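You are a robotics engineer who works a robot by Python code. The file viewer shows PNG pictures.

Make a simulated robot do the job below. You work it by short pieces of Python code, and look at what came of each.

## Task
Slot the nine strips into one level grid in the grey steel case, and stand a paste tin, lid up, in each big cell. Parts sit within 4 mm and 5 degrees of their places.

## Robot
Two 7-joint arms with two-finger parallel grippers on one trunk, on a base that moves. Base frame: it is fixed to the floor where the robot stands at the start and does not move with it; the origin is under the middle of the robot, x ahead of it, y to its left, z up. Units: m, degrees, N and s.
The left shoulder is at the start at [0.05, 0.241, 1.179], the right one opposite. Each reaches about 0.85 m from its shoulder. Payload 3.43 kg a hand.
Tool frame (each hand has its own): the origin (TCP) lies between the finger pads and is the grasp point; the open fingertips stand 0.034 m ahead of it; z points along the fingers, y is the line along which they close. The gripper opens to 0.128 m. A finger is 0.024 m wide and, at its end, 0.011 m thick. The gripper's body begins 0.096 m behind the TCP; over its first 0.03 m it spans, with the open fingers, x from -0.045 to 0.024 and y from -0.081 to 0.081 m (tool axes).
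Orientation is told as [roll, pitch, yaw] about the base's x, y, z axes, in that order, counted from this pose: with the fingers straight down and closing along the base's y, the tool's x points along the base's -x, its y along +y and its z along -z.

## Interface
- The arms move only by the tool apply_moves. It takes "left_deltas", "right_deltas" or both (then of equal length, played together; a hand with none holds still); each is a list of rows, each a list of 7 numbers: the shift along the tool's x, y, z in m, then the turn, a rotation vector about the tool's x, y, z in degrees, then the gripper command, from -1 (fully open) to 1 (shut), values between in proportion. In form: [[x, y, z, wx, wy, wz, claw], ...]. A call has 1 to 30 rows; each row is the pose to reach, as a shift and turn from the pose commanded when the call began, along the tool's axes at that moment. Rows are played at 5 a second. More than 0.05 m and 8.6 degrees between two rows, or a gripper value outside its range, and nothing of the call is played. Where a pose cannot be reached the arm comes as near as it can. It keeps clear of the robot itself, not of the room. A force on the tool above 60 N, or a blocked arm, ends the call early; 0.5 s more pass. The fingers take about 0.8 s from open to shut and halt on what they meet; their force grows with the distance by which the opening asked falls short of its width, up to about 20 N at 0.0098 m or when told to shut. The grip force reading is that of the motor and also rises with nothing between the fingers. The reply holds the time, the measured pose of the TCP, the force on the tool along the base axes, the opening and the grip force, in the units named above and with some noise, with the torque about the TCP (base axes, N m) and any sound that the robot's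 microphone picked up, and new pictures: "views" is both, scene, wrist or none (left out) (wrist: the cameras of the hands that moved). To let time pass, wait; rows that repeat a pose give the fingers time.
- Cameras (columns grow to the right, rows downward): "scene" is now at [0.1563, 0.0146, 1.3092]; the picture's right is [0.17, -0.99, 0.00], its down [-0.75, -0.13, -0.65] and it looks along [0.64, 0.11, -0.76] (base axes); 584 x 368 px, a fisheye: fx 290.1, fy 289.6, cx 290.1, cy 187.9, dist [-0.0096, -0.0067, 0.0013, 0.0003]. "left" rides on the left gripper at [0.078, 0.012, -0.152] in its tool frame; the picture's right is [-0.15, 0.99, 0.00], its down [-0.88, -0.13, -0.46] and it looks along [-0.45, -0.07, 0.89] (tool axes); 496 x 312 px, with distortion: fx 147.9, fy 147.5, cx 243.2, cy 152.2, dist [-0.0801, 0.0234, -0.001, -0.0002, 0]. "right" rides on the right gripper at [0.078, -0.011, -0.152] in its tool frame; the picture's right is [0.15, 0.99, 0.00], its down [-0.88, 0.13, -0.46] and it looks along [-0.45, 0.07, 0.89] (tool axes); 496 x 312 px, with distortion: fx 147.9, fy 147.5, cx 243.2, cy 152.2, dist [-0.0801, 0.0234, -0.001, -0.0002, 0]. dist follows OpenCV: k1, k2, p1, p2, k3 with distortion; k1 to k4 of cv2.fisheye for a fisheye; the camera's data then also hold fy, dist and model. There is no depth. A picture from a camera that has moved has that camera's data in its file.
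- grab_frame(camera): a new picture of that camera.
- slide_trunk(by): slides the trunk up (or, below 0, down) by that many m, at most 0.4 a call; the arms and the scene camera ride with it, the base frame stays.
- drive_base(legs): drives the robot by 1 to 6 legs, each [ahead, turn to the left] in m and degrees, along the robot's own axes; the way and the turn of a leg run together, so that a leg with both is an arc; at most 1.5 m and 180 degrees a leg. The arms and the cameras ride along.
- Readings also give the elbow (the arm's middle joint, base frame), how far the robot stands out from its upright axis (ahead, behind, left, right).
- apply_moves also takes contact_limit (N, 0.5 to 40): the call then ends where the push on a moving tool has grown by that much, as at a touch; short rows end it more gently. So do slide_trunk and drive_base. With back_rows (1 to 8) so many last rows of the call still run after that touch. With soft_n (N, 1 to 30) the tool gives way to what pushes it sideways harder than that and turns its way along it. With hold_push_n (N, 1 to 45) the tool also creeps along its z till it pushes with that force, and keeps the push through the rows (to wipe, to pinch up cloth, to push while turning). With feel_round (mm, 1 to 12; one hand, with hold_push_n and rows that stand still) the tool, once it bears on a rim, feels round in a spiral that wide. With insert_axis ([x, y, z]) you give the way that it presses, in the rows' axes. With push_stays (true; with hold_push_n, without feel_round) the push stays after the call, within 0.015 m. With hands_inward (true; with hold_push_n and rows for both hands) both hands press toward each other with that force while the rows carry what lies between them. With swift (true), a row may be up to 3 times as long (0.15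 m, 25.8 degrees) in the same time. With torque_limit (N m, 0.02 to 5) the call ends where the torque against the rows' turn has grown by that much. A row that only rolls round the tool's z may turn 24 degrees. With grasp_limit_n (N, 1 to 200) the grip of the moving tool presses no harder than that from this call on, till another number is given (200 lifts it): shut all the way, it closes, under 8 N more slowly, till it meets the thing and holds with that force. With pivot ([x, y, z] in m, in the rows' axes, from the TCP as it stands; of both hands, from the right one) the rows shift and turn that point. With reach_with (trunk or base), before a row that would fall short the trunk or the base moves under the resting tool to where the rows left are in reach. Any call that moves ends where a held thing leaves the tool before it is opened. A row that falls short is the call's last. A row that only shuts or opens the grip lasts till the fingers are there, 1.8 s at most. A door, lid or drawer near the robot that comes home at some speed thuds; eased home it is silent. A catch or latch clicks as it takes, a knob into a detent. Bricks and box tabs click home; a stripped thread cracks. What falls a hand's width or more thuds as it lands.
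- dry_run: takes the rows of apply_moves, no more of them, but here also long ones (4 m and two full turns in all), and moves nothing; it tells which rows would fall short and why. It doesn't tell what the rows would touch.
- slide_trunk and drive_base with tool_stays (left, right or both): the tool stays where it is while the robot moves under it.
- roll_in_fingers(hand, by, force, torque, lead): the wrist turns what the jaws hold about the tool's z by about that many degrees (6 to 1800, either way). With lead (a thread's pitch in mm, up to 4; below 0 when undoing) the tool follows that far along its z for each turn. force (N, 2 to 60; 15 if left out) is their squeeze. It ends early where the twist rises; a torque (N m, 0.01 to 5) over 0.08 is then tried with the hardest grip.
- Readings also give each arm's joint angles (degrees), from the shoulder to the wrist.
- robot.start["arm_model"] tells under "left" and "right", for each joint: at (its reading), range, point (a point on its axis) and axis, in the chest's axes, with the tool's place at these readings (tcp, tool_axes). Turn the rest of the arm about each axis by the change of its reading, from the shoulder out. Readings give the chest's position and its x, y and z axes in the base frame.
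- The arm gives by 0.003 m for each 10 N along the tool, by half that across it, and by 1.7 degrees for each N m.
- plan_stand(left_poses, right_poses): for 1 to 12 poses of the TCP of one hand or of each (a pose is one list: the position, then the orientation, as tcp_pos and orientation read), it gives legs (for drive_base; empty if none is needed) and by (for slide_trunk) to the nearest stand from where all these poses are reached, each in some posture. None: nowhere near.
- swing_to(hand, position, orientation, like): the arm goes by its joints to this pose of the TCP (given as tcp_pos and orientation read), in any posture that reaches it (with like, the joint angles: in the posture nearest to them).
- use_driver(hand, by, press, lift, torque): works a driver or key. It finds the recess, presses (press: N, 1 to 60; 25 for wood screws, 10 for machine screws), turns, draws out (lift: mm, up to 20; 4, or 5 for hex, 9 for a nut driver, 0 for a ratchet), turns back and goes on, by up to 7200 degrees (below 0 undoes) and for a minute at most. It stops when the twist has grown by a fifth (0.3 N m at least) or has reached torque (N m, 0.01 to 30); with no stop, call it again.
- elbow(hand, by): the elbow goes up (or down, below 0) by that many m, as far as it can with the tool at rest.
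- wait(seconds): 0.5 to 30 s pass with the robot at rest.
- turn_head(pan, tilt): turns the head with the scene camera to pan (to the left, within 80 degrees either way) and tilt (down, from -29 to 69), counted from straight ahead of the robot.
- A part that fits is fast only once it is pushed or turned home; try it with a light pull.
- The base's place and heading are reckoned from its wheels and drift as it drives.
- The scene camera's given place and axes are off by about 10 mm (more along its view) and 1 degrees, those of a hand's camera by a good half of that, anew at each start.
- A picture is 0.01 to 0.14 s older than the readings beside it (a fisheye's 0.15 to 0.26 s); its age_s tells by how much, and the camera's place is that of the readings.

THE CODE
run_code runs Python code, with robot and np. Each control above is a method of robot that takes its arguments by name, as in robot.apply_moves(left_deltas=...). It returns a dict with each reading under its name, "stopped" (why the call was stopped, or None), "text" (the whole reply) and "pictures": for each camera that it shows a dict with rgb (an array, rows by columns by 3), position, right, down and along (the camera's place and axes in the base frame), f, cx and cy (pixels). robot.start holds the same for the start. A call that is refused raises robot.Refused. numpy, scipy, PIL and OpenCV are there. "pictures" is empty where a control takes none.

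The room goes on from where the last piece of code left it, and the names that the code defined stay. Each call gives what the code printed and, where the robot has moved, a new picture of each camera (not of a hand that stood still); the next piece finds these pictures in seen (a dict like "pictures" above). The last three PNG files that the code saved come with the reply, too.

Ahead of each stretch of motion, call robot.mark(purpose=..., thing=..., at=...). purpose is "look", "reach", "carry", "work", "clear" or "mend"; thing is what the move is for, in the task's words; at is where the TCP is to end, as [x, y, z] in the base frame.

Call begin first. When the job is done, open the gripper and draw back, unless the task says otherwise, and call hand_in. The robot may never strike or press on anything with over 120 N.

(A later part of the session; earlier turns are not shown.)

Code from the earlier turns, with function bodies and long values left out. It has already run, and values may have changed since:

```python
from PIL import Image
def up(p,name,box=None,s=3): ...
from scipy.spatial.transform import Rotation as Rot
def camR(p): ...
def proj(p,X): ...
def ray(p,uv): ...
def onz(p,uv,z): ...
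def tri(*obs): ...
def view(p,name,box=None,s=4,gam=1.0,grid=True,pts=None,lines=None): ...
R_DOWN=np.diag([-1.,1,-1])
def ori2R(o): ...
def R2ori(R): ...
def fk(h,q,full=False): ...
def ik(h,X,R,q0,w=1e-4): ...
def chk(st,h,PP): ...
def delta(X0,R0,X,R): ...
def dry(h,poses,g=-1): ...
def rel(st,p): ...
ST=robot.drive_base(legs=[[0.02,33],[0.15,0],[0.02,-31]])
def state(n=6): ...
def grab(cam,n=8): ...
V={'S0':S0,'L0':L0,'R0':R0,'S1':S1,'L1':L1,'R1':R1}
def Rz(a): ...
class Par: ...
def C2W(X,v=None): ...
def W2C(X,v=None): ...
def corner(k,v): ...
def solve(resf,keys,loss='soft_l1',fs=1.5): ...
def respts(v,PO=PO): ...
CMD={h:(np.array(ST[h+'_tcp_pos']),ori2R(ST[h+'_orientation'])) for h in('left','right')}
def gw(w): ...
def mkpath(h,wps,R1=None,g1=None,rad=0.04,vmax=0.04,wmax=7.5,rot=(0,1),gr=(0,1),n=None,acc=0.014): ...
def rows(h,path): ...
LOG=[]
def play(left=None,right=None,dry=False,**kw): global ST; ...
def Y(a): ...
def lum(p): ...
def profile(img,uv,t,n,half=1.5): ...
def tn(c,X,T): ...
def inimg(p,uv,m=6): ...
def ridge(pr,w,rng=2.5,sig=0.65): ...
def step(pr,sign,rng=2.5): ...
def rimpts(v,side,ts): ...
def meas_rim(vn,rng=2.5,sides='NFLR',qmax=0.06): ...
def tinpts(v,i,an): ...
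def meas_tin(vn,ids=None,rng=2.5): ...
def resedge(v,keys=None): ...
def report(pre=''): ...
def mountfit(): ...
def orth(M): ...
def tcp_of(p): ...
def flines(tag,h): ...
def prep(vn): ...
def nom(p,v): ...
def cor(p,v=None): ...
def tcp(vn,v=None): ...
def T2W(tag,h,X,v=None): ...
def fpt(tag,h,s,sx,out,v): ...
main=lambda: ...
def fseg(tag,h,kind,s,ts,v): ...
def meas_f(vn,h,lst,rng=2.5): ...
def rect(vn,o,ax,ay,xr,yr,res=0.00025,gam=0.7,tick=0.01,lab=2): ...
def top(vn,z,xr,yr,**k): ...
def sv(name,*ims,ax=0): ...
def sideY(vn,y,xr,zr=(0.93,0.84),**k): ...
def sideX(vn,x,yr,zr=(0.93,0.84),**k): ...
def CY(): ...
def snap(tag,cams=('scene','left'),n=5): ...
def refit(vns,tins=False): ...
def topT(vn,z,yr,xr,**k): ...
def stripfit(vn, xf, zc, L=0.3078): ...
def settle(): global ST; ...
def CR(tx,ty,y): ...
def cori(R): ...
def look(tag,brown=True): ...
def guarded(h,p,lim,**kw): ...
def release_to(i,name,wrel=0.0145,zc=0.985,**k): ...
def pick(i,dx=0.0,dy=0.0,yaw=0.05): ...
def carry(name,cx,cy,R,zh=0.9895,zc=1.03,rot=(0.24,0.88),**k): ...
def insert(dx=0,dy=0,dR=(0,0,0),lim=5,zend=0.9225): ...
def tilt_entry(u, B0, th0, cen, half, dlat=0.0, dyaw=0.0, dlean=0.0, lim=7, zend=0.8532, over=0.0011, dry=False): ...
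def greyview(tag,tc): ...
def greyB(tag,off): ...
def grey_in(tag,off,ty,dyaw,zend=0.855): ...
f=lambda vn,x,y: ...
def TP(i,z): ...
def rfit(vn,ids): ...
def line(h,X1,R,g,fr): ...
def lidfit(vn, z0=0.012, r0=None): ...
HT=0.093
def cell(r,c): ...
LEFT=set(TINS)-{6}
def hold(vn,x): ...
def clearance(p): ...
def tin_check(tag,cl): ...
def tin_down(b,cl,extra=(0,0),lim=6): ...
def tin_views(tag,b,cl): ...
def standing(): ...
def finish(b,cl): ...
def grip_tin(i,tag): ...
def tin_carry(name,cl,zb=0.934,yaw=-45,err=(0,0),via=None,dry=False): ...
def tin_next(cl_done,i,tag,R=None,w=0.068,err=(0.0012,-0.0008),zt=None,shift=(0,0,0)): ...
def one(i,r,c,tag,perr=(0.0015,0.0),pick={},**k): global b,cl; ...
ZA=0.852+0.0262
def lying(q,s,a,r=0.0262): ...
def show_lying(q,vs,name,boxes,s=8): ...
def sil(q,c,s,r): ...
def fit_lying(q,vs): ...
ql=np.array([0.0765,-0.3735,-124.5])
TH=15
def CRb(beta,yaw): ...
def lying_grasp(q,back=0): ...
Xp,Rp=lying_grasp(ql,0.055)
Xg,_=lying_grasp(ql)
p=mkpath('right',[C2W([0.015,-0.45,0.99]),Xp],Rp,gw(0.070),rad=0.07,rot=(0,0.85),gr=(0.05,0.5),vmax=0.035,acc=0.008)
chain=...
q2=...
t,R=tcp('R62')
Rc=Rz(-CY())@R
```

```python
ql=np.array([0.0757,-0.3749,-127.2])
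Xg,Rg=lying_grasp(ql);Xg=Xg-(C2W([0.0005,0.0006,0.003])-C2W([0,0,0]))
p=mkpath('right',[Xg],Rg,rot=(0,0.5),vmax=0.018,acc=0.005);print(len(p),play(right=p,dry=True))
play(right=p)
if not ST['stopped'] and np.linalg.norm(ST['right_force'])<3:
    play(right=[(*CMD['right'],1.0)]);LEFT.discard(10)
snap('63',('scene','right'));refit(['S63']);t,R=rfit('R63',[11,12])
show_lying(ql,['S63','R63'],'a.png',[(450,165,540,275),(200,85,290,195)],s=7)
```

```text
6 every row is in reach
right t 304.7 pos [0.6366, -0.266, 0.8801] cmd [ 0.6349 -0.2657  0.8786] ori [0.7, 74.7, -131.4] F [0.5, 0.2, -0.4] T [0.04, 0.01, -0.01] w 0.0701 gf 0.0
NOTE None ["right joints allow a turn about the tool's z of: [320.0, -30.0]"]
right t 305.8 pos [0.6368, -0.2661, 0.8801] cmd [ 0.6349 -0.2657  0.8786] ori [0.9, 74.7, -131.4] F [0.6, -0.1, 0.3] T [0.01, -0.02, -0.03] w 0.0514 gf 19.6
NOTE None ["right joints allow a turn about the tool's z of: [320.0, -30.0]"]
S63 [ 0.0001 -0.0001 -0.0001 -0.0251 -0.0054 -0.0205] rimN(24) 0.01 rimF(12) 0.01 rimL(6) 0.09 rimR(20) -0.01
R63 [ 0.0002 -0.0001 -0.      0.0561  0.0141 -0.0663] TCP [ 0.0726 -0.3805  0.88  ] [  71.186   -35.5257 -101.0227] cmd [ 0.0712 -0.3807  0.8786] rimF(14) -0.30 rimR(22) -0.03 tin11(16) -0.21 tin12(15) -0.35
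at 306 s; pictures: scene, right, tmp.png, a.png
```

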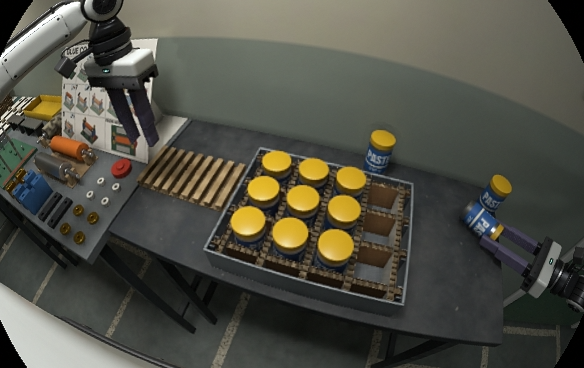

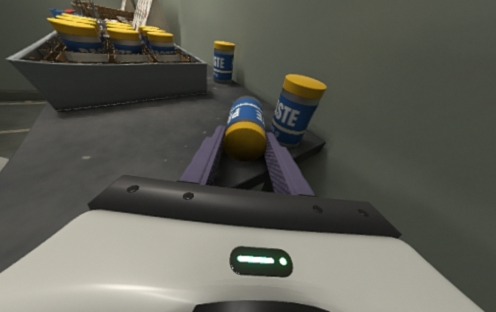

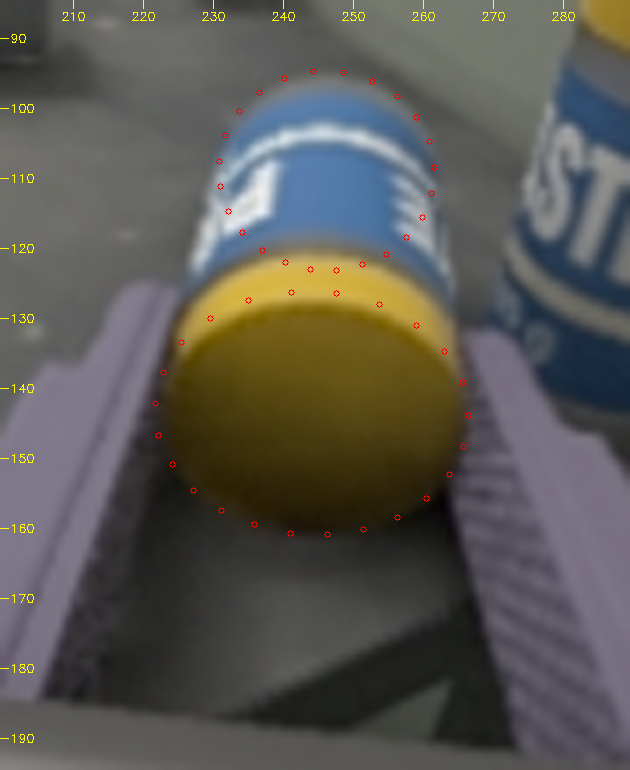

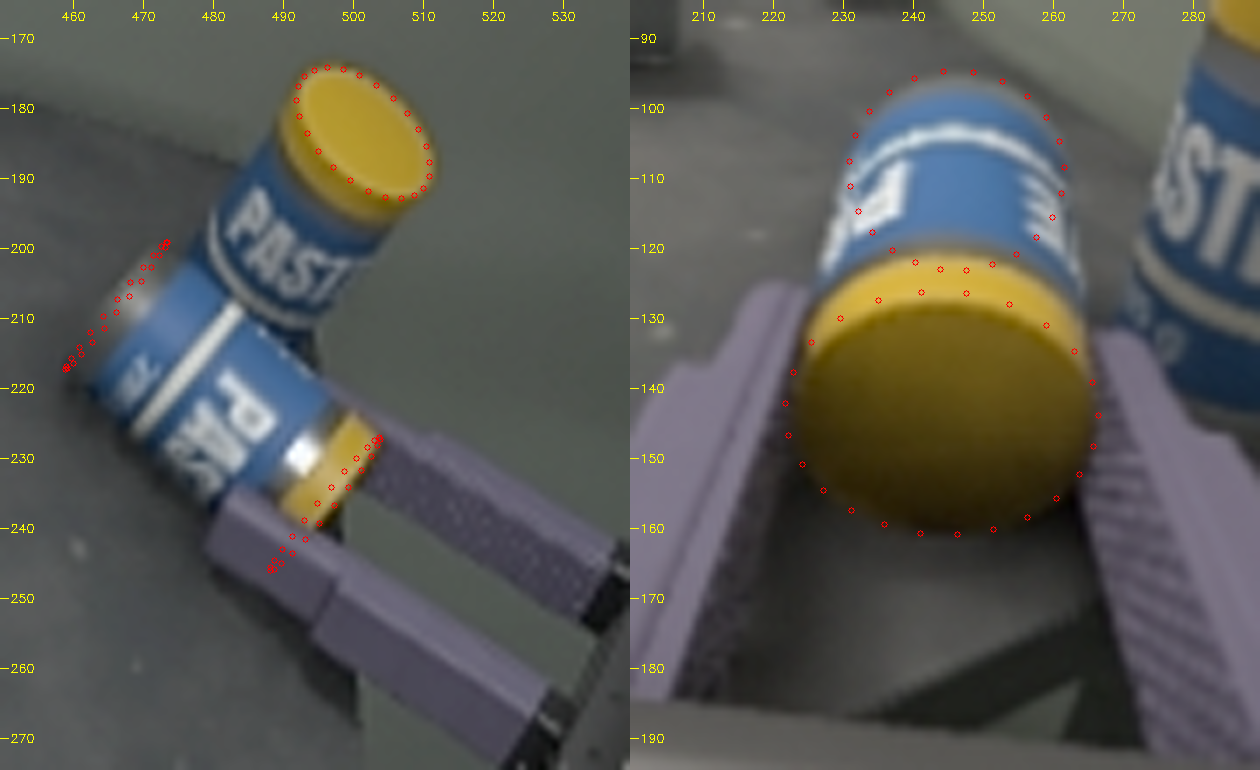

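```python
u=np.array([np.cos(np.radians(ql[2])),np.sin(np.radians(ql[2])),0]);X0,R0=CMD['right']
P0=np.array([ql[0],ql[1],0.852])-HT*u;rim_t=R0.T@(C2W(P0)-X0)
t,R=tcp('R63');lid_t=R.T@(lying(ql,[0],[0],0)[0]-t);ax_t=R.T@(C2W(-u)-C2W([0,0,0]));print(lid_t,ax_t)
P1=np.array([0.022,-0.280,0.852]);n=22;p=[]
tt=np.arange(1,n+1)/n;k=0.2;uu=np.where(tt<k,tt*tt/(2*k),np.where(tt>1-k,1-k-(1-tt)**2/(2*k),tt-k/2))/(1-k)
for f in uu:
    ph=90*f;g=np.clip((f-0.02)/0.98,0,1)
    P=P0+(P1-P0)*g+[0,0,0.005*min(1,f/0.05)]
    Rr=CRb(75-ph,ql[2]+(-135-ql[2])*f);p.append((C2W(P)-Rr@rim_t,Rr,1.0))
# clearance of fingers and body from the eleventh tin
def hand_pts(X,R,w):
    L=[]
    for z in np.arange(0.034,-0.097,-0.01):
        th=0.011 if z>0 else 0.022
        for x in(-.013,.013):
            for y in(w/2,w/2+th): L+=[(x,y,z),(x,-y,z)]
    for z in(-0.096,-0.126,-0.16):
        for x in(-.045,0,.03):
            for y in np.linspace(-.081,.081,7): L.append((x,y,z))
    for d in np.array([[1,0,0],[-1,0,0],[0,1,0],[0,-1,0],[0,0,1],[0,0,-1]])*0.03: L.append(np.array([0.078,-0.011,-0.16])+d)
    return X+np.array(L)@R.T
def dcyl(P,c,zt):
    r=np.linalg.norm(P[:,:2]-c[:2],axis=1)-0.0265;h=P[:,2]-zt
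    return np.where((r>0)&(h>0),np.hypot(r,h),np.maximum(r,h)).min()
for X,Rr,g in p[::2]:
    H=hand_pts(X,Rr,0.0514);Hc=np.array([W2C(h) for h in H]);on=Hc[:,1]>-0.405
    print(np.round(W2C(X),3),'t11 %.3f table %.3f wall x %.3f'%(dcyl(H,TP(11,0),0.9448),Hc[on,2].min()-0.852,Hc[:,0].max()))
print(play(right=p,dry=True))
```

```text
[-0.0001 -0.0009  0.0066] [0.2625 0.0038 0.9649]
[ 0.071 -0.38   0.88 ] t11 0.019 table 0.007 wall x 0.122
[ 0.068 -0.377  0.893] t11 0.022 table 0.017 wall x 0.119
[ 0.06  -0.369  0.908] t11 0.029 table 0.028 wall x 0.111
[ 0.053 -0.357  0.923] t11 0.038 table 0.039 wall x 0.103
[ 0.047 -0.344  0.936] t11 0.047 table 0.050 wall x 0.096
[ 0.044 -0.33   0.947] t11 0.057 table 0.059 wall x 0.090
[ 0.042 -0.315  0.955] t11 0.064 table 0.066 wall x 0.099
[ 0.041 -0.299  0.959] t11 0.071 table 0.072 wall x 0.109
[ 0.04  -0.283  0.961] t11 0.078 table 0.075 wall x 0.121
[ 0.041 -0.269  0.959] t11 0.085 table 0.072 wall x 0.138
[ 0.041 -0.262  0.958] t11 0.089 table 0.069 wall x 0.147
every row is in reach
at 306 s; pictures: scene
```

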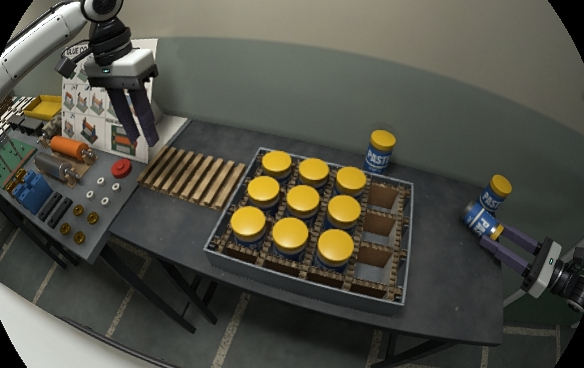

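```python
robot.mark(purpose="mend",thing="tenth paste tin, turning it upright",at=[float(v) for v in p[-1][0]])
play(right=p)
print(ST['right_joint angles'],ST['right_elbow'],ST['chest position'])
snap('64',('scene','right'));refit(['S64']);t,R=rfit('R64',[11,12])
def cyl(lid,ax,s,a,r):
    e1=np.cross(ax,[0,1,0.01]);e1/=np.linalg.norm(e1);e2=np.cross(ax,e1);s=np.atleast_1d(s)[:,None];a=np.atleast_1d(a)[:,None]
    return lid+s*ax+r*(np.cos(a)*e1+np.sin(a)*e2)
def show_held(tag,lid,ax,name,s=7,half=(45,55)):
    ims=[];an=np.linspace(0,2*np.pi,24,endpoint=False)
    for vn in('S'+tag,'R'+tag):
        c=cor(V[vn]);pts=np.vstack([cyl(lid,ax,0*an+ss,an,r) for ss,r in((0,.026),(HT,.0252))]);cu=proj(c,lid+0.04*ax)[0].astype(int)
        view(c,'tmp.png',box=(cu[0]-half[0],cu[1]-half[1],cu[0]+half[0],cu[1]+half[1]),s=s,gam=0.7,pts=pts);ims.append(np.array(Image.open('tmp.png')))
    import os;os.remove('tmp.png');sv(name,*ims,ax=1)
show_held('64',t+R@lid_t,R@ax_t,'a.png');print(R@ax_t)
```

```text
right t 308.5 pos [0.6167, -0.2192, 0.9425] cmd [ 0.6156 -0.1439  0.9573] ori [0.3, 35.6, -135.3] F [0.2, 1.1, 0.3] T [0.03, 0.0, -0.03] w 0.0 gf 11.7
NOTE stopped in row 12 (right hand): the held thing left the tool; the commanded pose is now the measured one ["right joints allow a turn about the tool's z of: [190.0, -150.0]", 'stopped in row 12 (right hand): the held thing left the tool; the commanded pose is now the measured one']
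[83.0, 89.1, -92.7, 119.1, -85.0, 47.0, -17.3] [0.2536, -0.454, 1.1789] [0.1658, 0.0941, 1.1853]
S64 [-0.0002 -0.0003  0.0002 -0.0606  0.0044 -0.0473] rimN(24) -0.00 rimF(11) 0.00 rimL(8) -0.05 rimR(17) 0.09
R64 [-0.0001 -0.0002  0.0001  0.0066  0.0153 -0.0256] TCP [ 0.0482 -0.3359  0.943 ] [  28.5569  -22.2101 -124.3417] cmd [ 0.0488 -0.3361  0.9425] rimR(23) -0.01 tin11(16) -0.01
[ 0.5569  0.539  -0.6319]
at 309 s; pictures: scene, right, a.png
```

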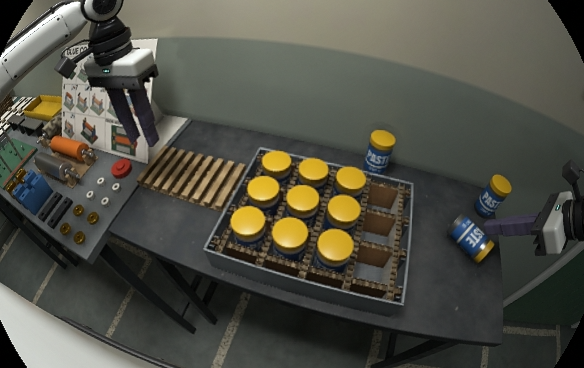

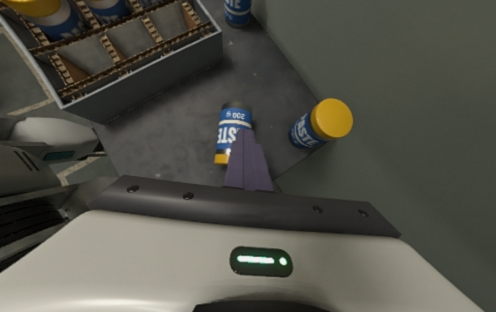

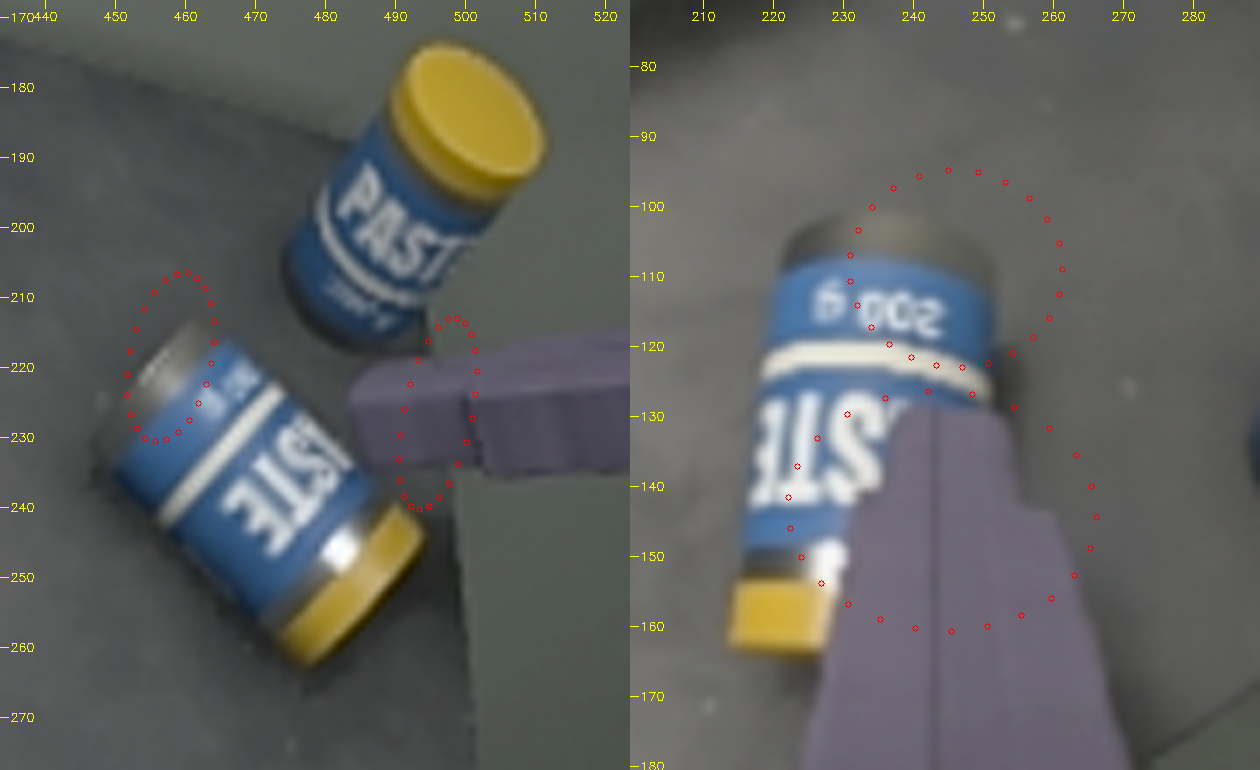

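```python
LEFT.add(10)
snap('64y',('scene','right'));refit(['S64y']);rfit('R64y',[11])
print(np.abs(V['S64']['rgbf']-V['S64y']['rgbf']).max(),np.abs(V['R64']['rgbf']-V['R64y']['rgbf']).max())
q=np.array([0.035,-0.355,-130.])
sv('b.png',top('S64y',0.878,(-0.05,0.21),(-0.18,-0.44),res=.0004),top('R64y',0.878,(-0.05,0.21),(-0.18,-0.44),res=.0004),ax=1)
for k,s in enumerate(LOG):
    if s['time']<150: print(k,s['time'],'L',s['left_force'],s['left_gripper_width'],s['left_grip_force'],'R',s['right_force'],s['right_gripper_width'],s['right_grip_force'],(s['stopped'] or '')[:40])
```

```text
S64y [-0.0002 -0.0003  0.0002 -0.0601  0.0049 -0.0468] rimN(24) -0.00 rimF(11) 0.00 rimL(8) -0.05 rimR(18) 0.10
R64y [-0.0001 -0.0002  0.0001  0.0066  0.015  -0.026 ] TCP [ 0.0482 -0.3359  0.943 ] [  28.5569  -22.2105 -124.342 ] cmd [ 0.0488 -0.3361  0.9425] rimR(23) -0.01 tin11(16) -0.01
2.600006 10.199997
0 7.6 L [1.3, -0.2, -0.7] 0.0203 0.1 R [-0.7, 0.5, 0.0] 0.0689 0.1 
1 8.7 L [0.3, -0.2, -0.2] 0.0156 0.1 R [-1.0, -0.2, -0.7] 0.064 0.0 
2 10.6 L [0.3, -0.8, 0.3] 0.0156 0.1 R [0.0, 0.3, -0.6] 0.064 0.1 
3 11.4 L [0.2, 0.5, 0.7] 0.0092 20.2 R [0.1, 0.6, -0.4] 0.064 0.0 
4 16.1 L [0.3, 0.2, -0.8] 0.0092 20.5 R [0.5, -1.0, -0.4] 0.064 0.2 
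5 16.8 L [0.9, -0.1, 0.1] 0.0092 19.7 R [-0.1, 0.0, -0.7] 0.064 0.1 
6 18.1 L [0.5, -0.7, 0.0] 0.0092 19.7 R [0.4, -0.6, -0.4] 0.064 0.0 stopped in row 4 (left hand): the force 
7 18.8 L [0.2, 0.8, -1.0] 0.0092 20.0 R [-0.7, -0.8, 0.2] 0.064 0.0 
8 20.0 L [-0.1, 1.1, 0.0] 0.0092 19.9 R [-0.1, 0.9, 0.9] 0.064 0.0 
9 21.6 L [0.2, 1.1, -0.3] 0.0092 20.1 R [0.4, 0.2, -0.3] 0.064 0.2 stopped in row 6 (left hand): the force 
10 25.1 L [3.4, 1.0, 3.9] 0.0092 20.4 R [-0.6, 0.1, 0.5] 0.064 0.0 
11 26.3 L [0.7, 0.1, -0.3] 0.0143 0.1 R [-0.8, 0.1, 0.1] 0.064 0.0 
12 30.4 L [-0.3, 0.8, -0.3] 0.0155 0.1 R [-0.4, 0.3, 0.4] 0.064 0.1 
13 32.1 L [0.4, -0.3, -0.1] 0.0155 0.0 R [-0.4, 0.4, 0.2] 0.064 0.1 
14 32.6 L [-0.3, 0.8, 0.2] 0.0093 20.1 R [-0.4, -0.1, 0.5] 0.064 0.1 
15 37.7 L [0.1, -0.2, -0.4] 0.0093 20.5 R [0.9, -0.9, -0.4] 0.064 0.2 
16 39.5 L [-0.5, -0.2, 0.5] 0.0093 20.2 R [-0.1, -1.1, 0.6] 0.064 0.1 stopped in row 6 (left hand): the force 
17 41.5 L [0.3, 1.2, 0.3] 0.0093 20.3 R [1.1, -0.2, 0.2] 0.064 0.0 
18 43.7 L [-0.8, 0.3, 1.6] 0.0093 19.8 R [-1.1, 0.2, -0.4] 0.064 0.1 
19 44.5 L [-0.3, -0.5, -0.1] 0.0153 0.0 R [-0.3, 0.2, 1.1] 0.064 0.0 
20 48.4 L [0.7, 0.1, 0.7] 0.0153 0.1 R [0.1, 0.1, -0.2] 0.064 0.1 
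21 50.2 L [-0.1, -0.4, -0.3] 0.0153 0.0 R [-0.1, 0.1, -0.2] 0.064 0.0 
22 50.9 L [0.0, 0.2, -0.2] 0.0094 20.3 R [-0.4, -0.6, 0.7] 0.064 0.1 
23 55.8 L [-0.7, -0.4, 0.3] 0.0094 19.7 R [0.0, 0.5, -0.1] 0.064 0.1 
24 60.2 L [-0.2, 0.1, 1.4] 0.0094 20.1 R [-0.6, 0.1, -0.4] 0.064 0.0 stopped in row 18 (left hand): the force
25 60.9 L [0.2, 0.0, -0.4] 0.0153 0.1 R [-0.1, -0.3, -0.9] 0.064 0.0 
26 64.8 L [0.2, -0.6, 0.3] 0.0153 0.1 R [-0.5, -0.9, -0.1] 0.064 0.0 
27 66.6 L [-0.4, 0.3, -0.3] 0.0153 0.1 R [1.1, -0.6, 0.1] 0.064 0.1 
28 67.3 L [-0.4, 1.2, 0.4] 0.0095 20.5 R [-0.1, -0.3, 0.2] 0.064 0.1 
29 72.5 L [0.8, -0.3, 0.2] 0.0095 19.9 R [0.8, 0.7, 0.5] 0.064 0.1 
30 76.0 L [-0.5, 1.9, -0.8] 0.0095 20.1 R [-0.6, -0.2, 0.8] 0.064 0.1 stopped in row 15 (left hand): the force
31 78.6 L [-0.6, -0.3, 1.9] 0.0095 20.0 R [-0.1, 0.8, -0.5] 0.064 0.1 stopped in row 9 (left hand): the force 
32 79.4 L [0.8, -0.3, 0.2] 0.0143 0.0 R [0.1, 1.0, -0.3] 0.064 0.1 
33 83.4 L [0.5, -0.1, -0.1] 0.0154 0.1 R [1.2, 0.2, -0.9] 0.064 0.1 
34 85.1 L [-0.2, -0.2, -0.1] 0.0154 0.1 R [-0.1, 0.2, -0.6] 0.064 0.1 
35 85.9 L [0.7, -0.1, 0.4] 0.0089 20.1 R [-0.2, 0.0, -0.6] 0.064 0.0 
36 90.0 L [0.1, 0.4, -0.2] 0.0088 20.0 R [0.0, 0.4, -0.8] 0.064 0.0 
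37 93.8 L [0.0, 0.0, 6.0] 0.0088 19.6 R [0.7, -0.6, 0.8] 0.064 0.0 
38 95.0 L [0.1, -0.7, 0.5] 0.0152 0.1 R [-0.4, 0.3, 0.0] 0.064 0.1 
39 98.2 L [-0.1, 0.3, -0.5] 0.0152 0.0 R [0.2, -0.2, -0.3] 0.064 0.1 
40 100.1 L [0.2, 0.4, 0.4] 0.0152 0.1 R [-0.4, 0.4, 0.3] 0.064 0.0 
41 100.6 L [0.8, -0.1, 0.2] 0.0088 20.4 R [-0.5, -0.6, 0.1] 0.064 0.1 
42 105.7 L [0.2, 1.4, 0.2] 0.0087 19.6 R [0.5, -0.2, -0.6] 0.064 0.1 
43 109.7 L [-1.4, 0.8, 4.6] 0.0087 20.0 R [0.5, -0.7, 1.0] 0.064 0.0 
44 110.9 L [0.1, 0.4, -0.1] 0.014 0.0 R [0.5, -0.2, 0.4] 0.064 0.1 
45 115.0 L [-0.4, 0.5, 0.3] 0.014 0.1 R [0.7, 0.4, 0.1] 0.064 0.0 
46 116.8 L [-0.7, 0.0, -0.1] 0.014 0.0 R [-0.1, 0.0, 0.4] 0.064 0.0 
47 117.5 L [-1.0, 0.1, 0.0] 0.0092 19.8 R [0.6, 0.3, -0.1] 0.064 0.1 
48 122.6 L [0.1, -0.2, -0.3] 0.0091 19.8 R [-0.1, -0.2, -0.3] 0.064 0.1 
49 126.8 L [1.3, -0.3, 1.3] 0.0091 19.8 R [-0.1, 1.2, 0.5] 0.064 0.1 stopped in row 18 (left hand): the force
50 128.0 L [-0.1, 0.3, 1.8] 0.0091 20.1 R [-0.1, -1.1, 0.1] 0.064 0.0 stopped in row 4 (left hand): the force 
51 128.8 L [0.5, -0.4, -0.3] 0.0149 0.0 R [0.2, 0.1, -0.1] 0.064 0.0 
52 132.6 L [0.1, -0.5, 0.2] 0.0149 0.1 R [0.1, 0.2, -0.3] 0.064 0.1 
53 134.3 L [-0.3, -0.6, 0.1] 0.0149 0.0 R [-0.6, 0.5, 0.2] 0.064 0.0 
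54 135.1 L [0.6, 0.5, -0.7] 0.0092 19.9 R [1.2, -0.1, -0.4] 0.064 0.0 
55 139.0 L [0.3, 0.3, 0.3] 0.0091 19.7 R [0.2, 0.8, -0.6] 0.064 0.1 
56 143.5 L [0.1, 0.3, 0.0] 0.0091 20.1 R [0.9, 0.0, -0.4] 0.064 0.0 stopped in row 18 (left hand): the force
57 144.2 L [0.8, -0.6, -0.6] 0.0151 0.0 R [-0.4, 0.4, -0.1] 0.064 0.0 
58 147.4 L [-0.2, -0.1, -0.5] 0.0151 0.1 R [0.7, -0.3, 0.9] 0.064 0.0 
59 149.1 L [-0.2, 0.1, 0.4] 0.0151 0.0 R [-0.1, -0.7, 0.1] 0.064 0.0 
60 149.9 L [-0.5, -0.8, 0.3] 0.0092 19.9 R [0.5, -0.1, -0.8] 0.064 0.0
at 309 s; pictures: b.png
```

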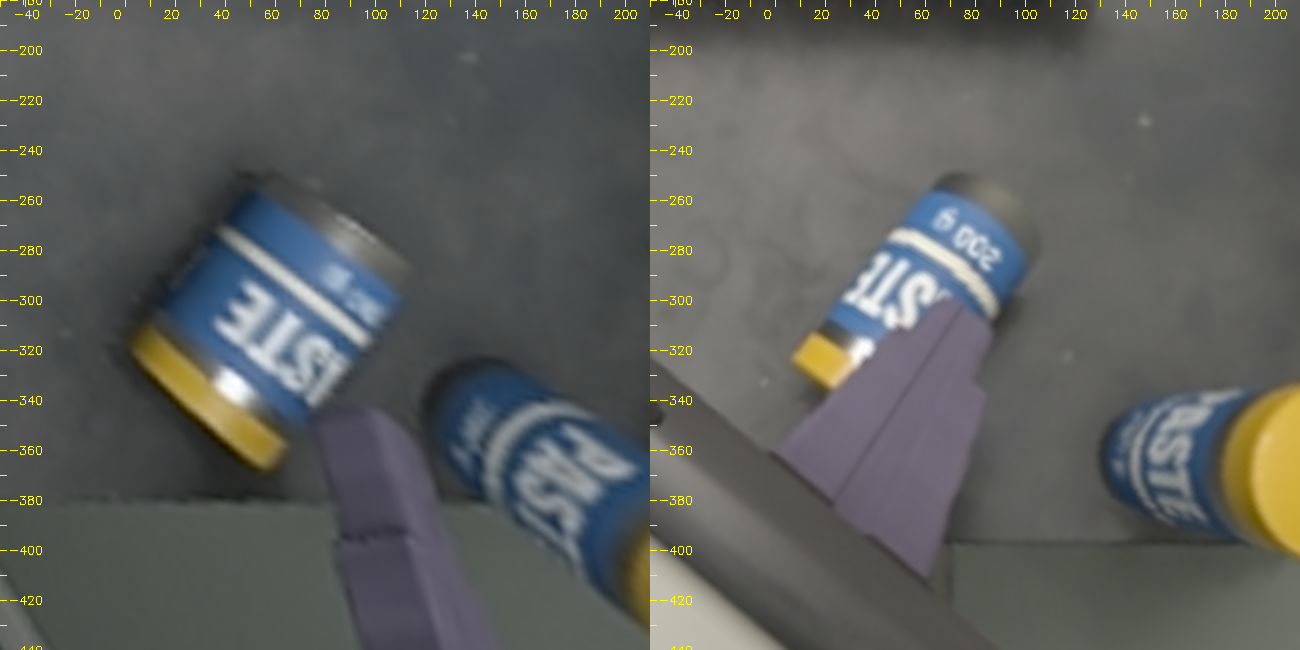

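```python
q=np.array([0.029,-0.340,-128.])
for vs in (['S64y'],['R64y'],['S64y','R64y']): q2=fit_lying(q,vs)
show_lying(q2,['S64y','R64y'],'a.png',[(435,175,525,275),(195,85,285,185)],s=7)
```

```text
['S64y'] [   0.0289   -0.3427 -127.6413] 26 0.19391115681581655
['R64y'] [   0.0266   -0.3409 -127.5406] 15 0.3114333573583938
['S64y', 'R64y'] [   0.0268   -0.3413 -128.8175] 39 0.3991904542990476
at 309 s; pictures: tmp.png, a.png
```

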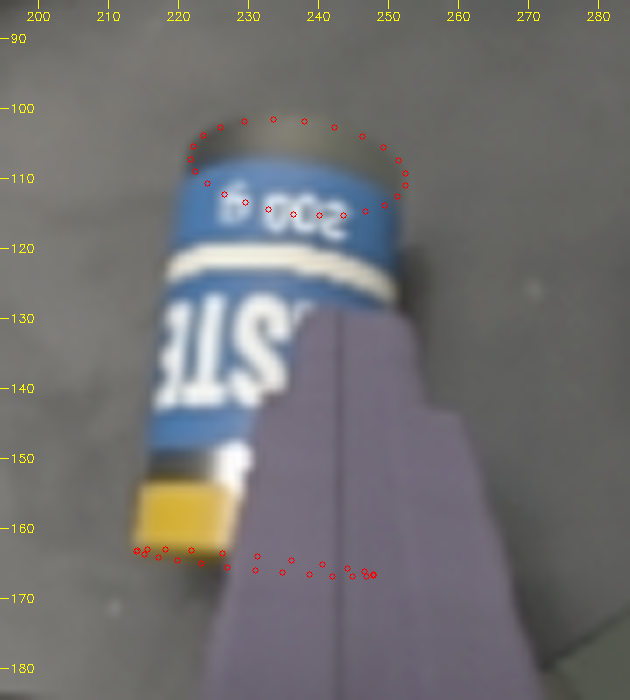

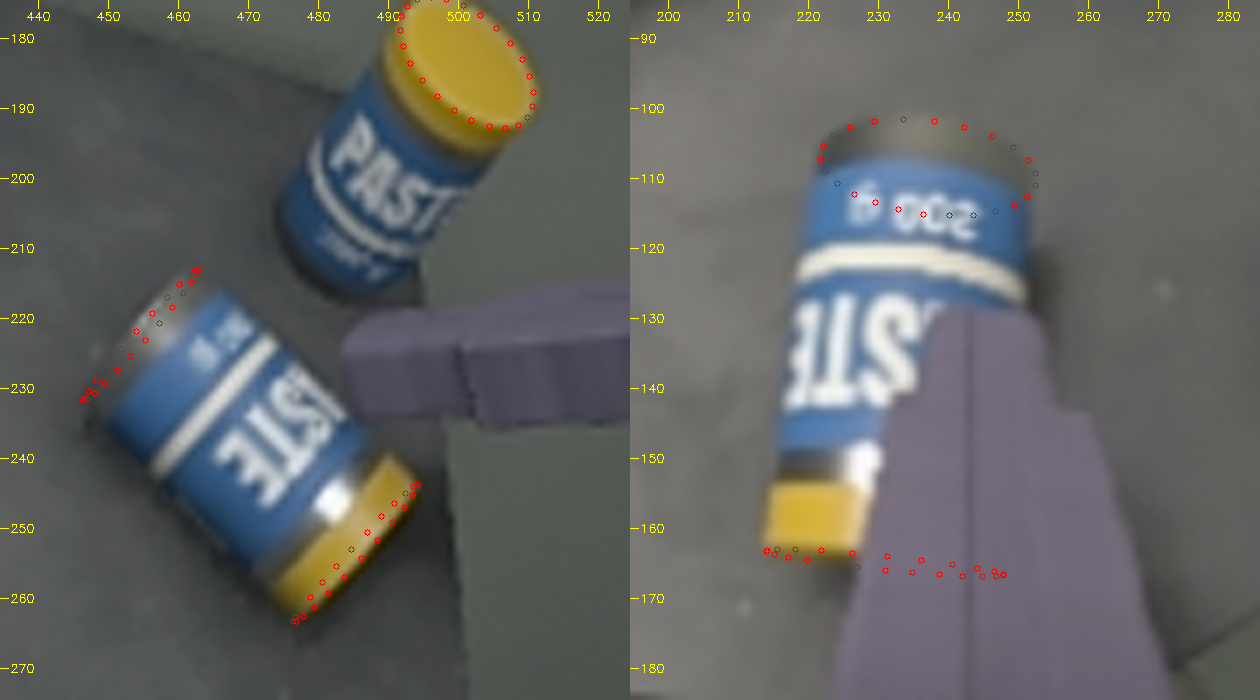

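```python
ql=np.array([0.0273,-0.3415,-128.3]);TH=20
Xg,Rg=lying_grasp(ql);Xg=Xg-(C2W([0.001,0.0002,0.0025])-C2W([0,0,0]))
Xb,_=lying_grasp(ql,0.025)
p=mkpath('right',[[Xb[0],Xb[1],0.945],Xg],Rg,gw(0.072),rad=0.025,rot=(0,0.75),gr=(0,0.01),vmax=0.012,acc=0.005,wmax=5)
u=np.array([np.cos(np.radians(ql[2])),np.sin(np.radians(ql[2])),0]);n_=np.array([-u[1],u[0],0])
for X,Rr,g in p:
    tp=W2C(X+0.034*Rr[:,2]-0.012*Rr[:,0]);H=np.array([W2C(h) for h in hand_pts(X,Rr,0.072)])
    print(np.round(W2C(X),3),'tip along %.3f across %.3f z %.3f'%((tp-np.r_[ql[:2],0])@u,(tp-np.r_[ql[:2],0])@n_,tp[2]),round(g,2),'table %.3f'%(H[H[:,1]>-0.405,2].min()-0.852))
print(play(right=p,dry=True))
```

```text
[ 0.047 -0.337  0.943] tip along -0.026 across 0.013 z 0.908 -0.12 table 0.055
[ 0.042 -0.341  0.943] tip along -0.021 across 0.012 z 0.909 -0.12 table 0.056
[ 0.033 -0.347  0.943] tip along -0.014 across 0.009 z 0.911 -0.12 table 0.058
[ 0.024 -0.354  0.944] tip along -0.006 across 0.006 z 0.912 -0.12 table 0.059
[ 0.016 -0.359  0.94 ] tip along 0.001 across 0.002 z 0.910 -0.12 table 0.057
[ 0.013 -0.36   0.93 ] tip along 0.001 across 0.000 z 0.902 -0.12 table 0.049
[ 0.014 -0.357  0.919] tip along -0.004 across -0.000 z 0.893 -0.12 table 0.040
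[ 0.016 -0.355  0.909] tip along -0.010 across -0.000 z 0.885 -0.12 table 0.032
[ 0.019 -0.352  0.898] tip along -0.015 across -0.000 z 0.875 -0.12 table 0.022
[ 0.021 -0.349  0.888] tip along -0.018 across -0.001 z 0.866 -0.12 table 0.013
[ 0.022 -0.347  0.882] tip along -0.020 across -0.001 z 0.859 -0.12 table 0.006
[ 0.022 -0.347  0.88 ] tip along -0.021 across -0.001 z 0.857 -0.12 table 0.004
every row is in reach
at 309 s; pictures: scene
```

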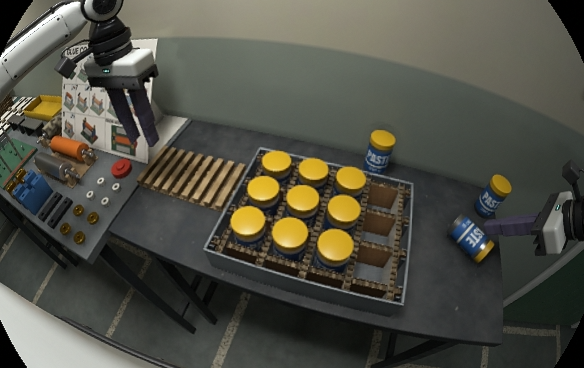

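```python
Xg=Xg+[0,0,0.001]
p=mkpath('right',[[Xb[0],Xb[1],0.953],Xg],Rg,gw(0.072),rad=0.025,rot=(0,0.75),gr=(0,0.01),vmax=0.011,acc=0.005,wmax=5);print(len(p))
robot.mark(purpose="mend",thing="tenth paste tin, lying on its side",at=[float(v) for v in Xg])
play(right=p)
snap('65',('scene','right'));refit(['S65']);t,R=rfit('R65',[11,12])
q2=fit_lying(ql,['S65','R65']);print('lid in tool',R.T@(lying(q2,[0],[0],0)[0]-t))
show_lying(q2,['S65','R65'],'a.png',[(435,175,525,285),(200,85,290,195)],s=7)
```

```text
13
right t 311.6 pos [0.5888, -0.2282, 0.8813] cmd [ 0.5895 -0.2272  0.8811] ori [-0.6, 70.3, -134.2] F [0.2, 0.3, 0.4] T [-0.02, 0.0, 0.01] w 0.0724 gf 0.1
NOTE None ["right joints allow a turn about the tool's z of: [320.0, -30.0]"]
S65 [ 0.0001 -0.0001 -0.     -0.0263 -0.0098 -0.018 ] rimN(24) 0.01 rimF(12) 0.07 rimL(3) 0.12 rimR(18) -0.00
R65 [ 0.0002  0.0001  0.0002  0.0912 -0.0397 -0.0375] TCP [ 0.0216 -0.3473  0.8817] [  65.61    -35.6687 -105.0524] cmd [ 0.0224 -0.3466  0.8811] rimF(14) -0.20 rimR(23) -0.01 tin11(16) -0.31 tin12(15) -0.26
['S65', 'R65'] [   0.0256   -0.3417 -128.3865] 43 0.5386949302499418
lid in tool [-0.001  -0.0003  0.0076]
at 312 s; pictures: scene, right, tmp.png, a.png
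```

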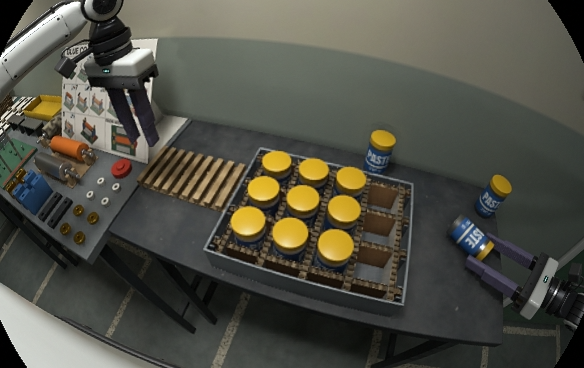

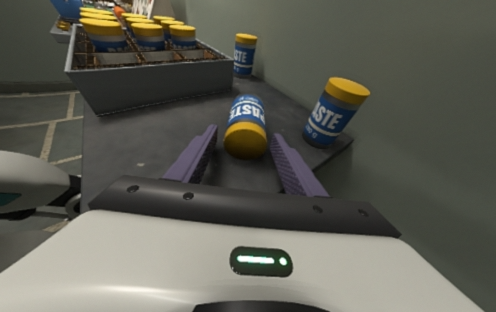

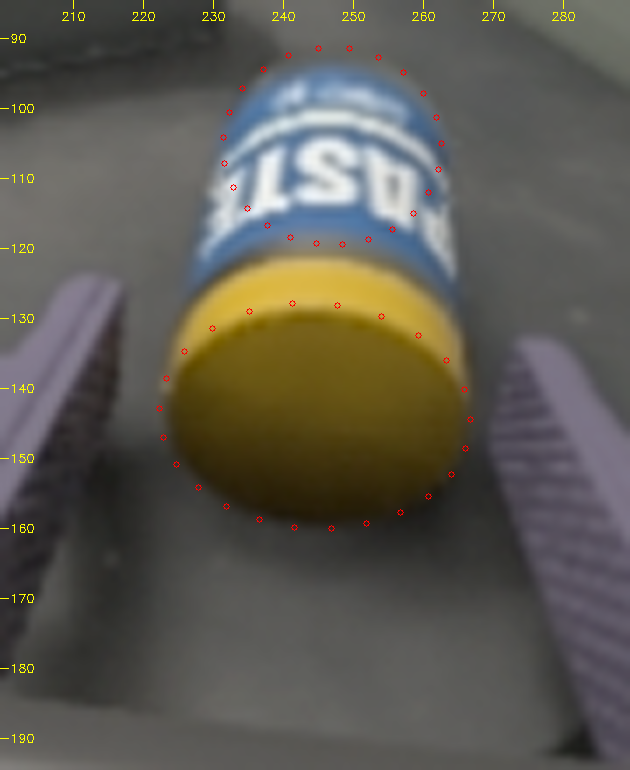

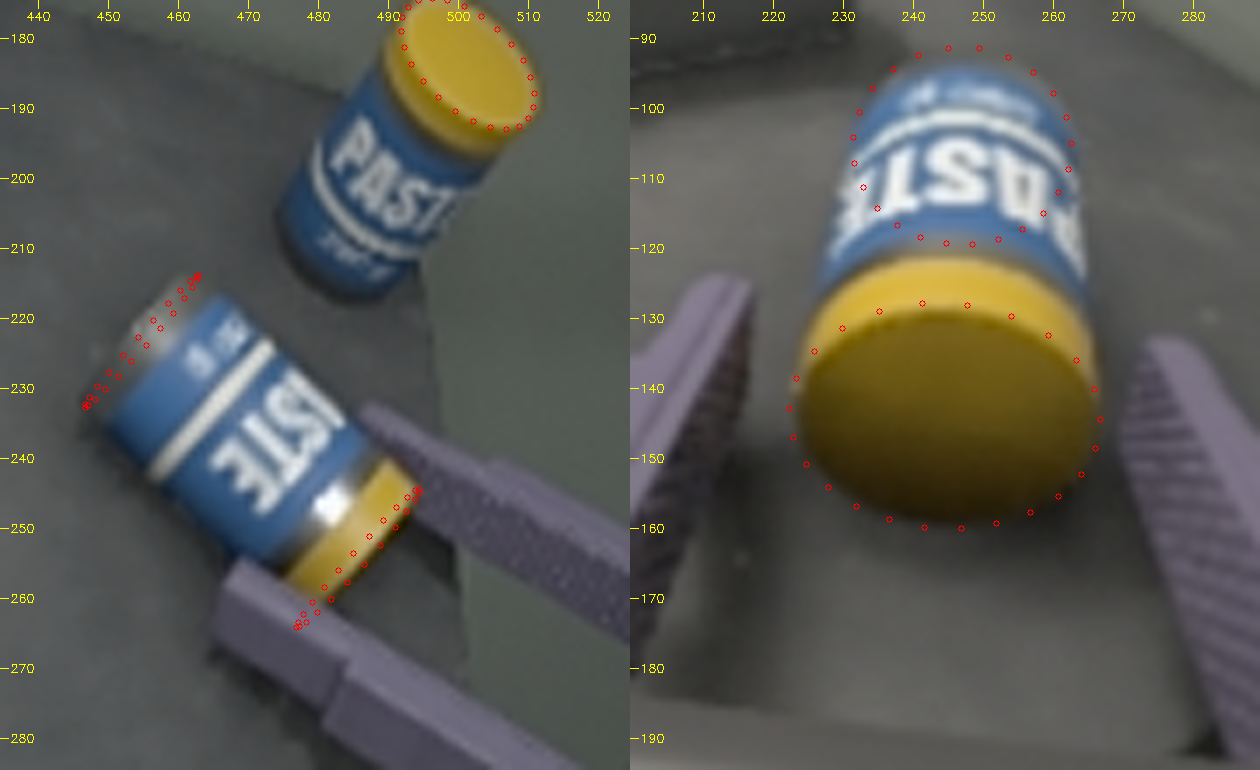

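```python
ql=np.array([0.0262,-0.3415,-128.3])
play(right=[(*CMD['right'],1.0)]);LEFT.discard(10)
snap('66a',('scene','right'));t,R=rfit('R66a',[11,12])
u=np.array([np.cos(np.radians(ql[2])),np.sin(np.radians(ql[2])),0]);X0,R0=CMD['right']
P0=np.array([ql[0],ql[1],0.852])-HT*u;rim_t=R0.T@(C2W(P0)-X0)
lid_t=R.T@(lying(ql,[0],[0],0)[0]-t);ax_t=R.T@(C2W(-u)-C2W([0,0,0]));print(lid_t,ax_t)
def tip(ph,lift=0.0,dP=(0,0,0),dy=0):
    Rr=CRb(90-TH-ph,ql[2]+dy);return (C2W(P0+np.array(dP)+[0,0,lift])-Rr@rim_t,Rr,1.0)
play(right=[tip(0.5),tip(1.5),tip(2.5),tip(3.2),tip(3.2),tip(3.2),tip(3.2)])
snap('66b',('scene','right'))
ims=[]
for vn in('R66a','R66b'):
    view(V[vn],'tmp.png',box=(200,85,290,175),s=7,gam=0.7);ims.append(np.array(Image.open('tmp.png')))
import os;os.remove('tmp.png');sv('a.png',*ims,ax=1)
```

```text
right t 313.0 pos [0.5883, -0.2272, 0.8805] cmd [ 0.5895 -0.2272  0.8811] ori [-0.5, 70.2, -134.0] F [0.0, -0.4, 1.3] T [-0.03, -0.05, -0.05] w 0.0514 gf 19.6
NOTE None ["right joints allow a turn about the tool's z of: [320.0, -30.0]"]
R66a [ 0.0003 -0.0001 -0.0001  0.0984 -0.0339 -0.083 ] TCP [ 0.022  -0.3466  0.8812] [  65.5277  -35.6786 -105.0667] cmd [ 0.0224 -0.3466  0.8811] rimF(14) -0.40 rimR(23) 0.08 tin11(16) -0.20 tin12(16) -0.33
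[-0.0006  0.0002  0.0072] [ 0.3365 -0.0006  0.9417]
right t 314.5 pos [0.5881, -0.2262, 0.8855] cmd [ 0.5907 -0.2259  0.8866] ori [0.2, 67.3, -133.1] F [-0.1, -0.2, -0.9] T [0.06, -0.03, 0.01] w 0.0514 gf 19.5
NOTE None ["right joints allow a turn about the tool's z of: [310.0, -40.0]"]
at 315 s; pictures: scene, right, a.png
```

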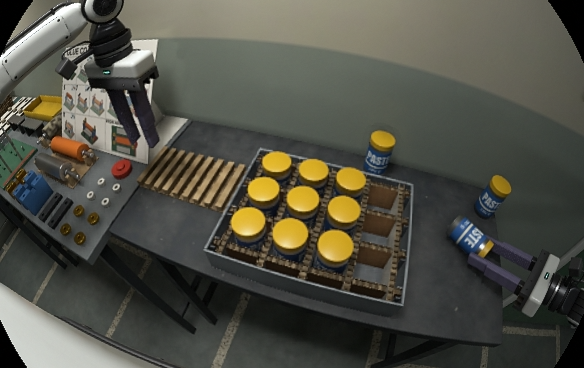

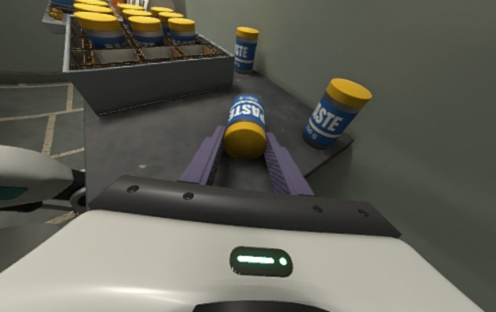

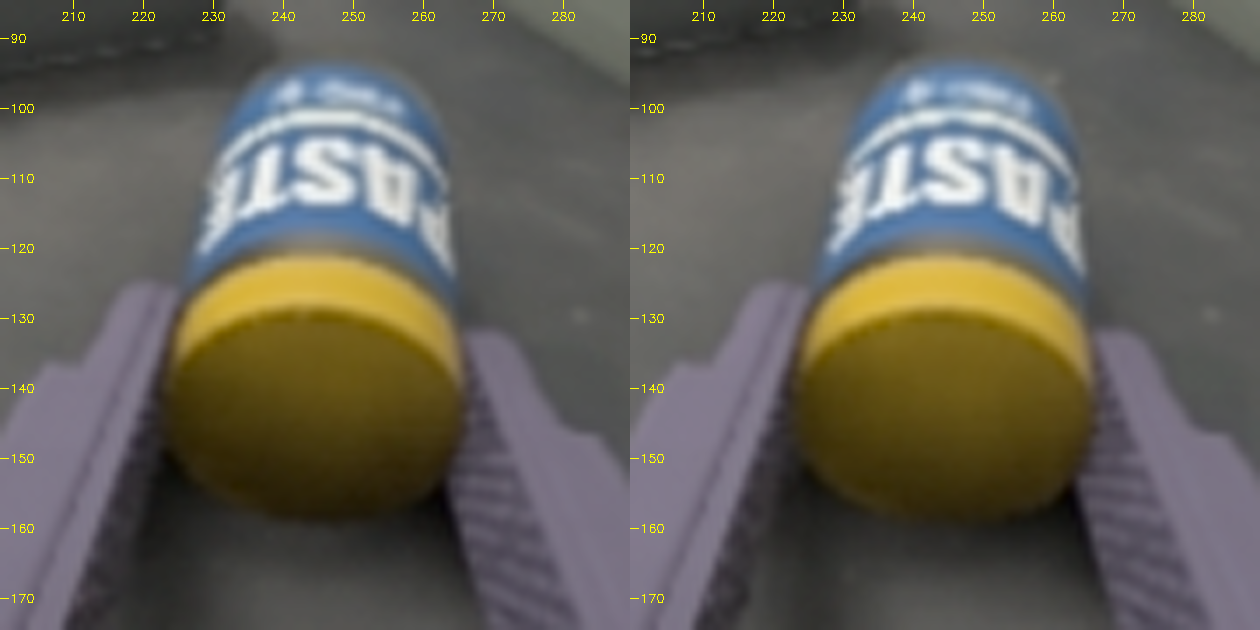

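```python
def ease(a,b,n,k=0.25):
    tt=np.arange(1,n+1)/n;return a+(b-a)*np.where(tt<k,tt*tt/(2*k),np.where(tt>1-k,1-k-(1-tt)**2/(2*k),tt-k/2))/(1-k)
p=[tip(ph,lift=0.002*min(1,(ph-3.2)/10)) for ph in ease(3.2,25,12)]
robot.mark(purpose="mend",thing="tenth paste tin, turning it upright",at=[float(v) for v in tip(90)[0]])
play(right=p);print(ST['right_joint angles'])
def cmp(a,b_,box=(200,85,290,175)):
    ims=[]
    for vn in(a,b_):
        view(V[vn],'tmp.png',box=box,s=7,gam=0.7);ims.append(np.array(Image.open('tmp.png')))
    os.remove('tmp.png');sv('a.png',*ims,ax=1)
snap('67',('scene','right'));cmp('R66b','R67')
```

```text
right t 317.4 pos [0.6042, -0.2134, 0.9217] cmd [ 0.6044 -0.2116  0.9224] ori [-0.2, 45.4, -134.0] F [0.2, 0.2, -1.5] T [-0.06, 0.09, -0.02] w 0.0515 gf 19.8
NOTE None ["right joints allow a turn about the tool's z of: [200.0, -130.0]"]
[75.4, 93.6, -96.0, 119.9, -75.0, 30.0, -33.8]
at 317 s; pictures: scene, right, a.png
```

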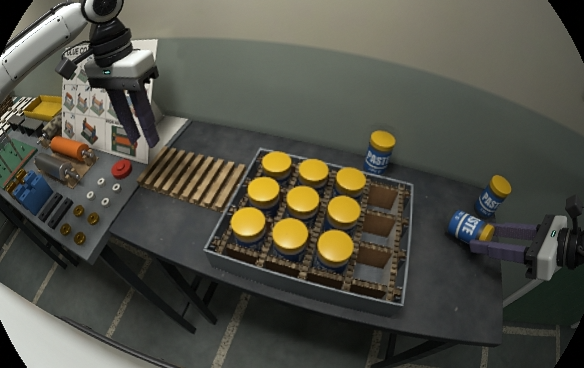

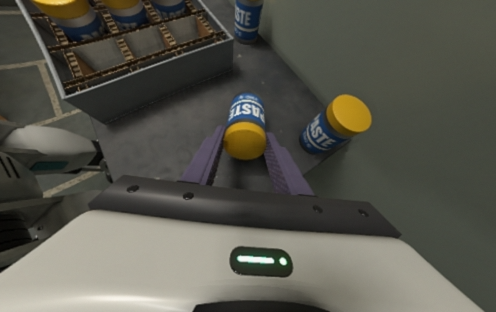

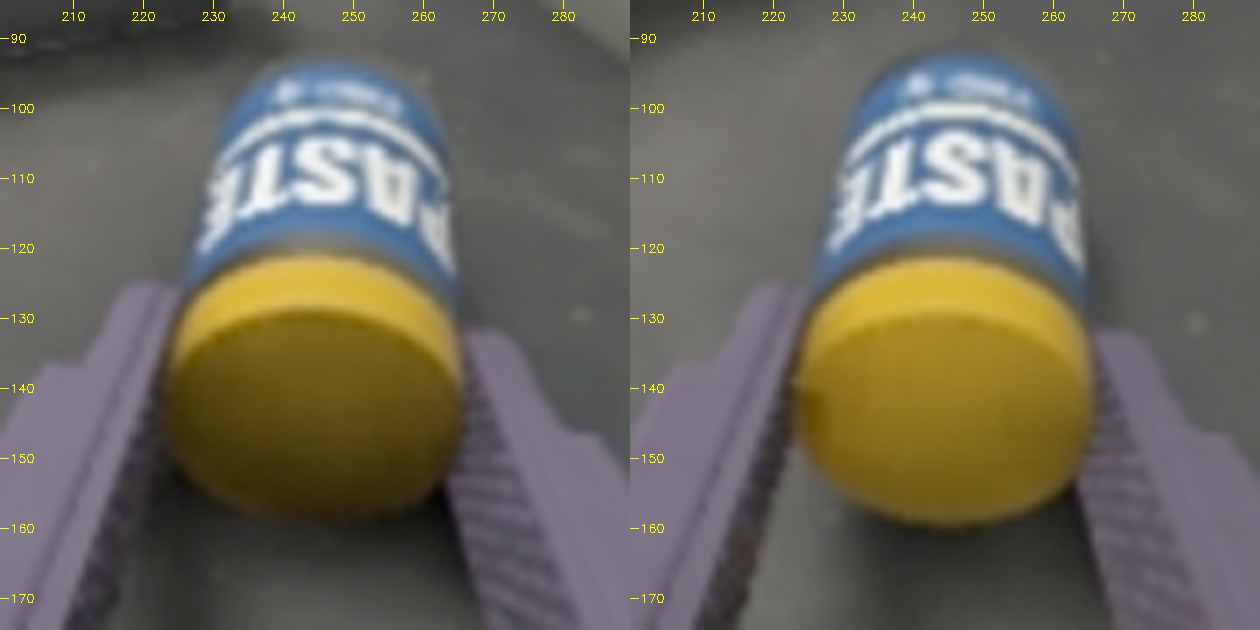

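```python
p=[]
for ph in ease(25,91.5,22,0.2):
    f=(ph-25)/66.5;p.append(tip(ph,lift=0.002+0.0015*f,dP=(-0.055*f,0,0),dy=-6.7*f))
print(play(right=p,dry=True),max(W2C(h)[0] for X,Rr,g in p for h in hand_pts(X,Rr,0.0514)))
play(right=p);print(ST['right_joint angles'])
snap('68',('scene','right'));refit(['S68']);t,R=rfit('R68',[11,12])
ax_t=Rot.from_euler('y',1.5,degrees=True).apply(ax_t);print(ax_t,R@ax_t)
show_held('68',t+R@lid_t,R@ax_t,'a.png')
```

```text
every row is in reach 0.16990095202516084
right t 322.1 pos [0.6259, -0.1308, 0.954] cmd [ 0.6276 -0.13    0.954 ] ori [-0.2, -21.0, -140.2] F [0.2, 0.2, -1.7] T [0.01, -0.02, -0.02] w 0.0515 gf 19.4
NOTE None ["right joints allow a turn about the tool's z of: [160.0, -180.0]"]
[96.2, 34.8, -101.1, 85.9, -79.8, 103.3, 12.2]
S68 [ 0.0002 -0.0001 -0.0001 -0.0176 -0.0044 -0.0119] rimN(24) -0.01 rimF(13) 0.08 rimL(5) 0.07 rimR(19) -0.00
R68 [-0.     -0.      0.     -0.0036  0.0031 -0.0043] TCP [ 0.0497 -0.2471  0.9543] [ -15.0934   14.8242 -132.8512] cmd [ 0.0514 -0.2462  0.954 ] tin11(15) -0.13
[ 0.361  -0.0006  0.9326] [-0.0012  0.005  -1.    ]
at 322 s; pictures: scene, right, a.png
```

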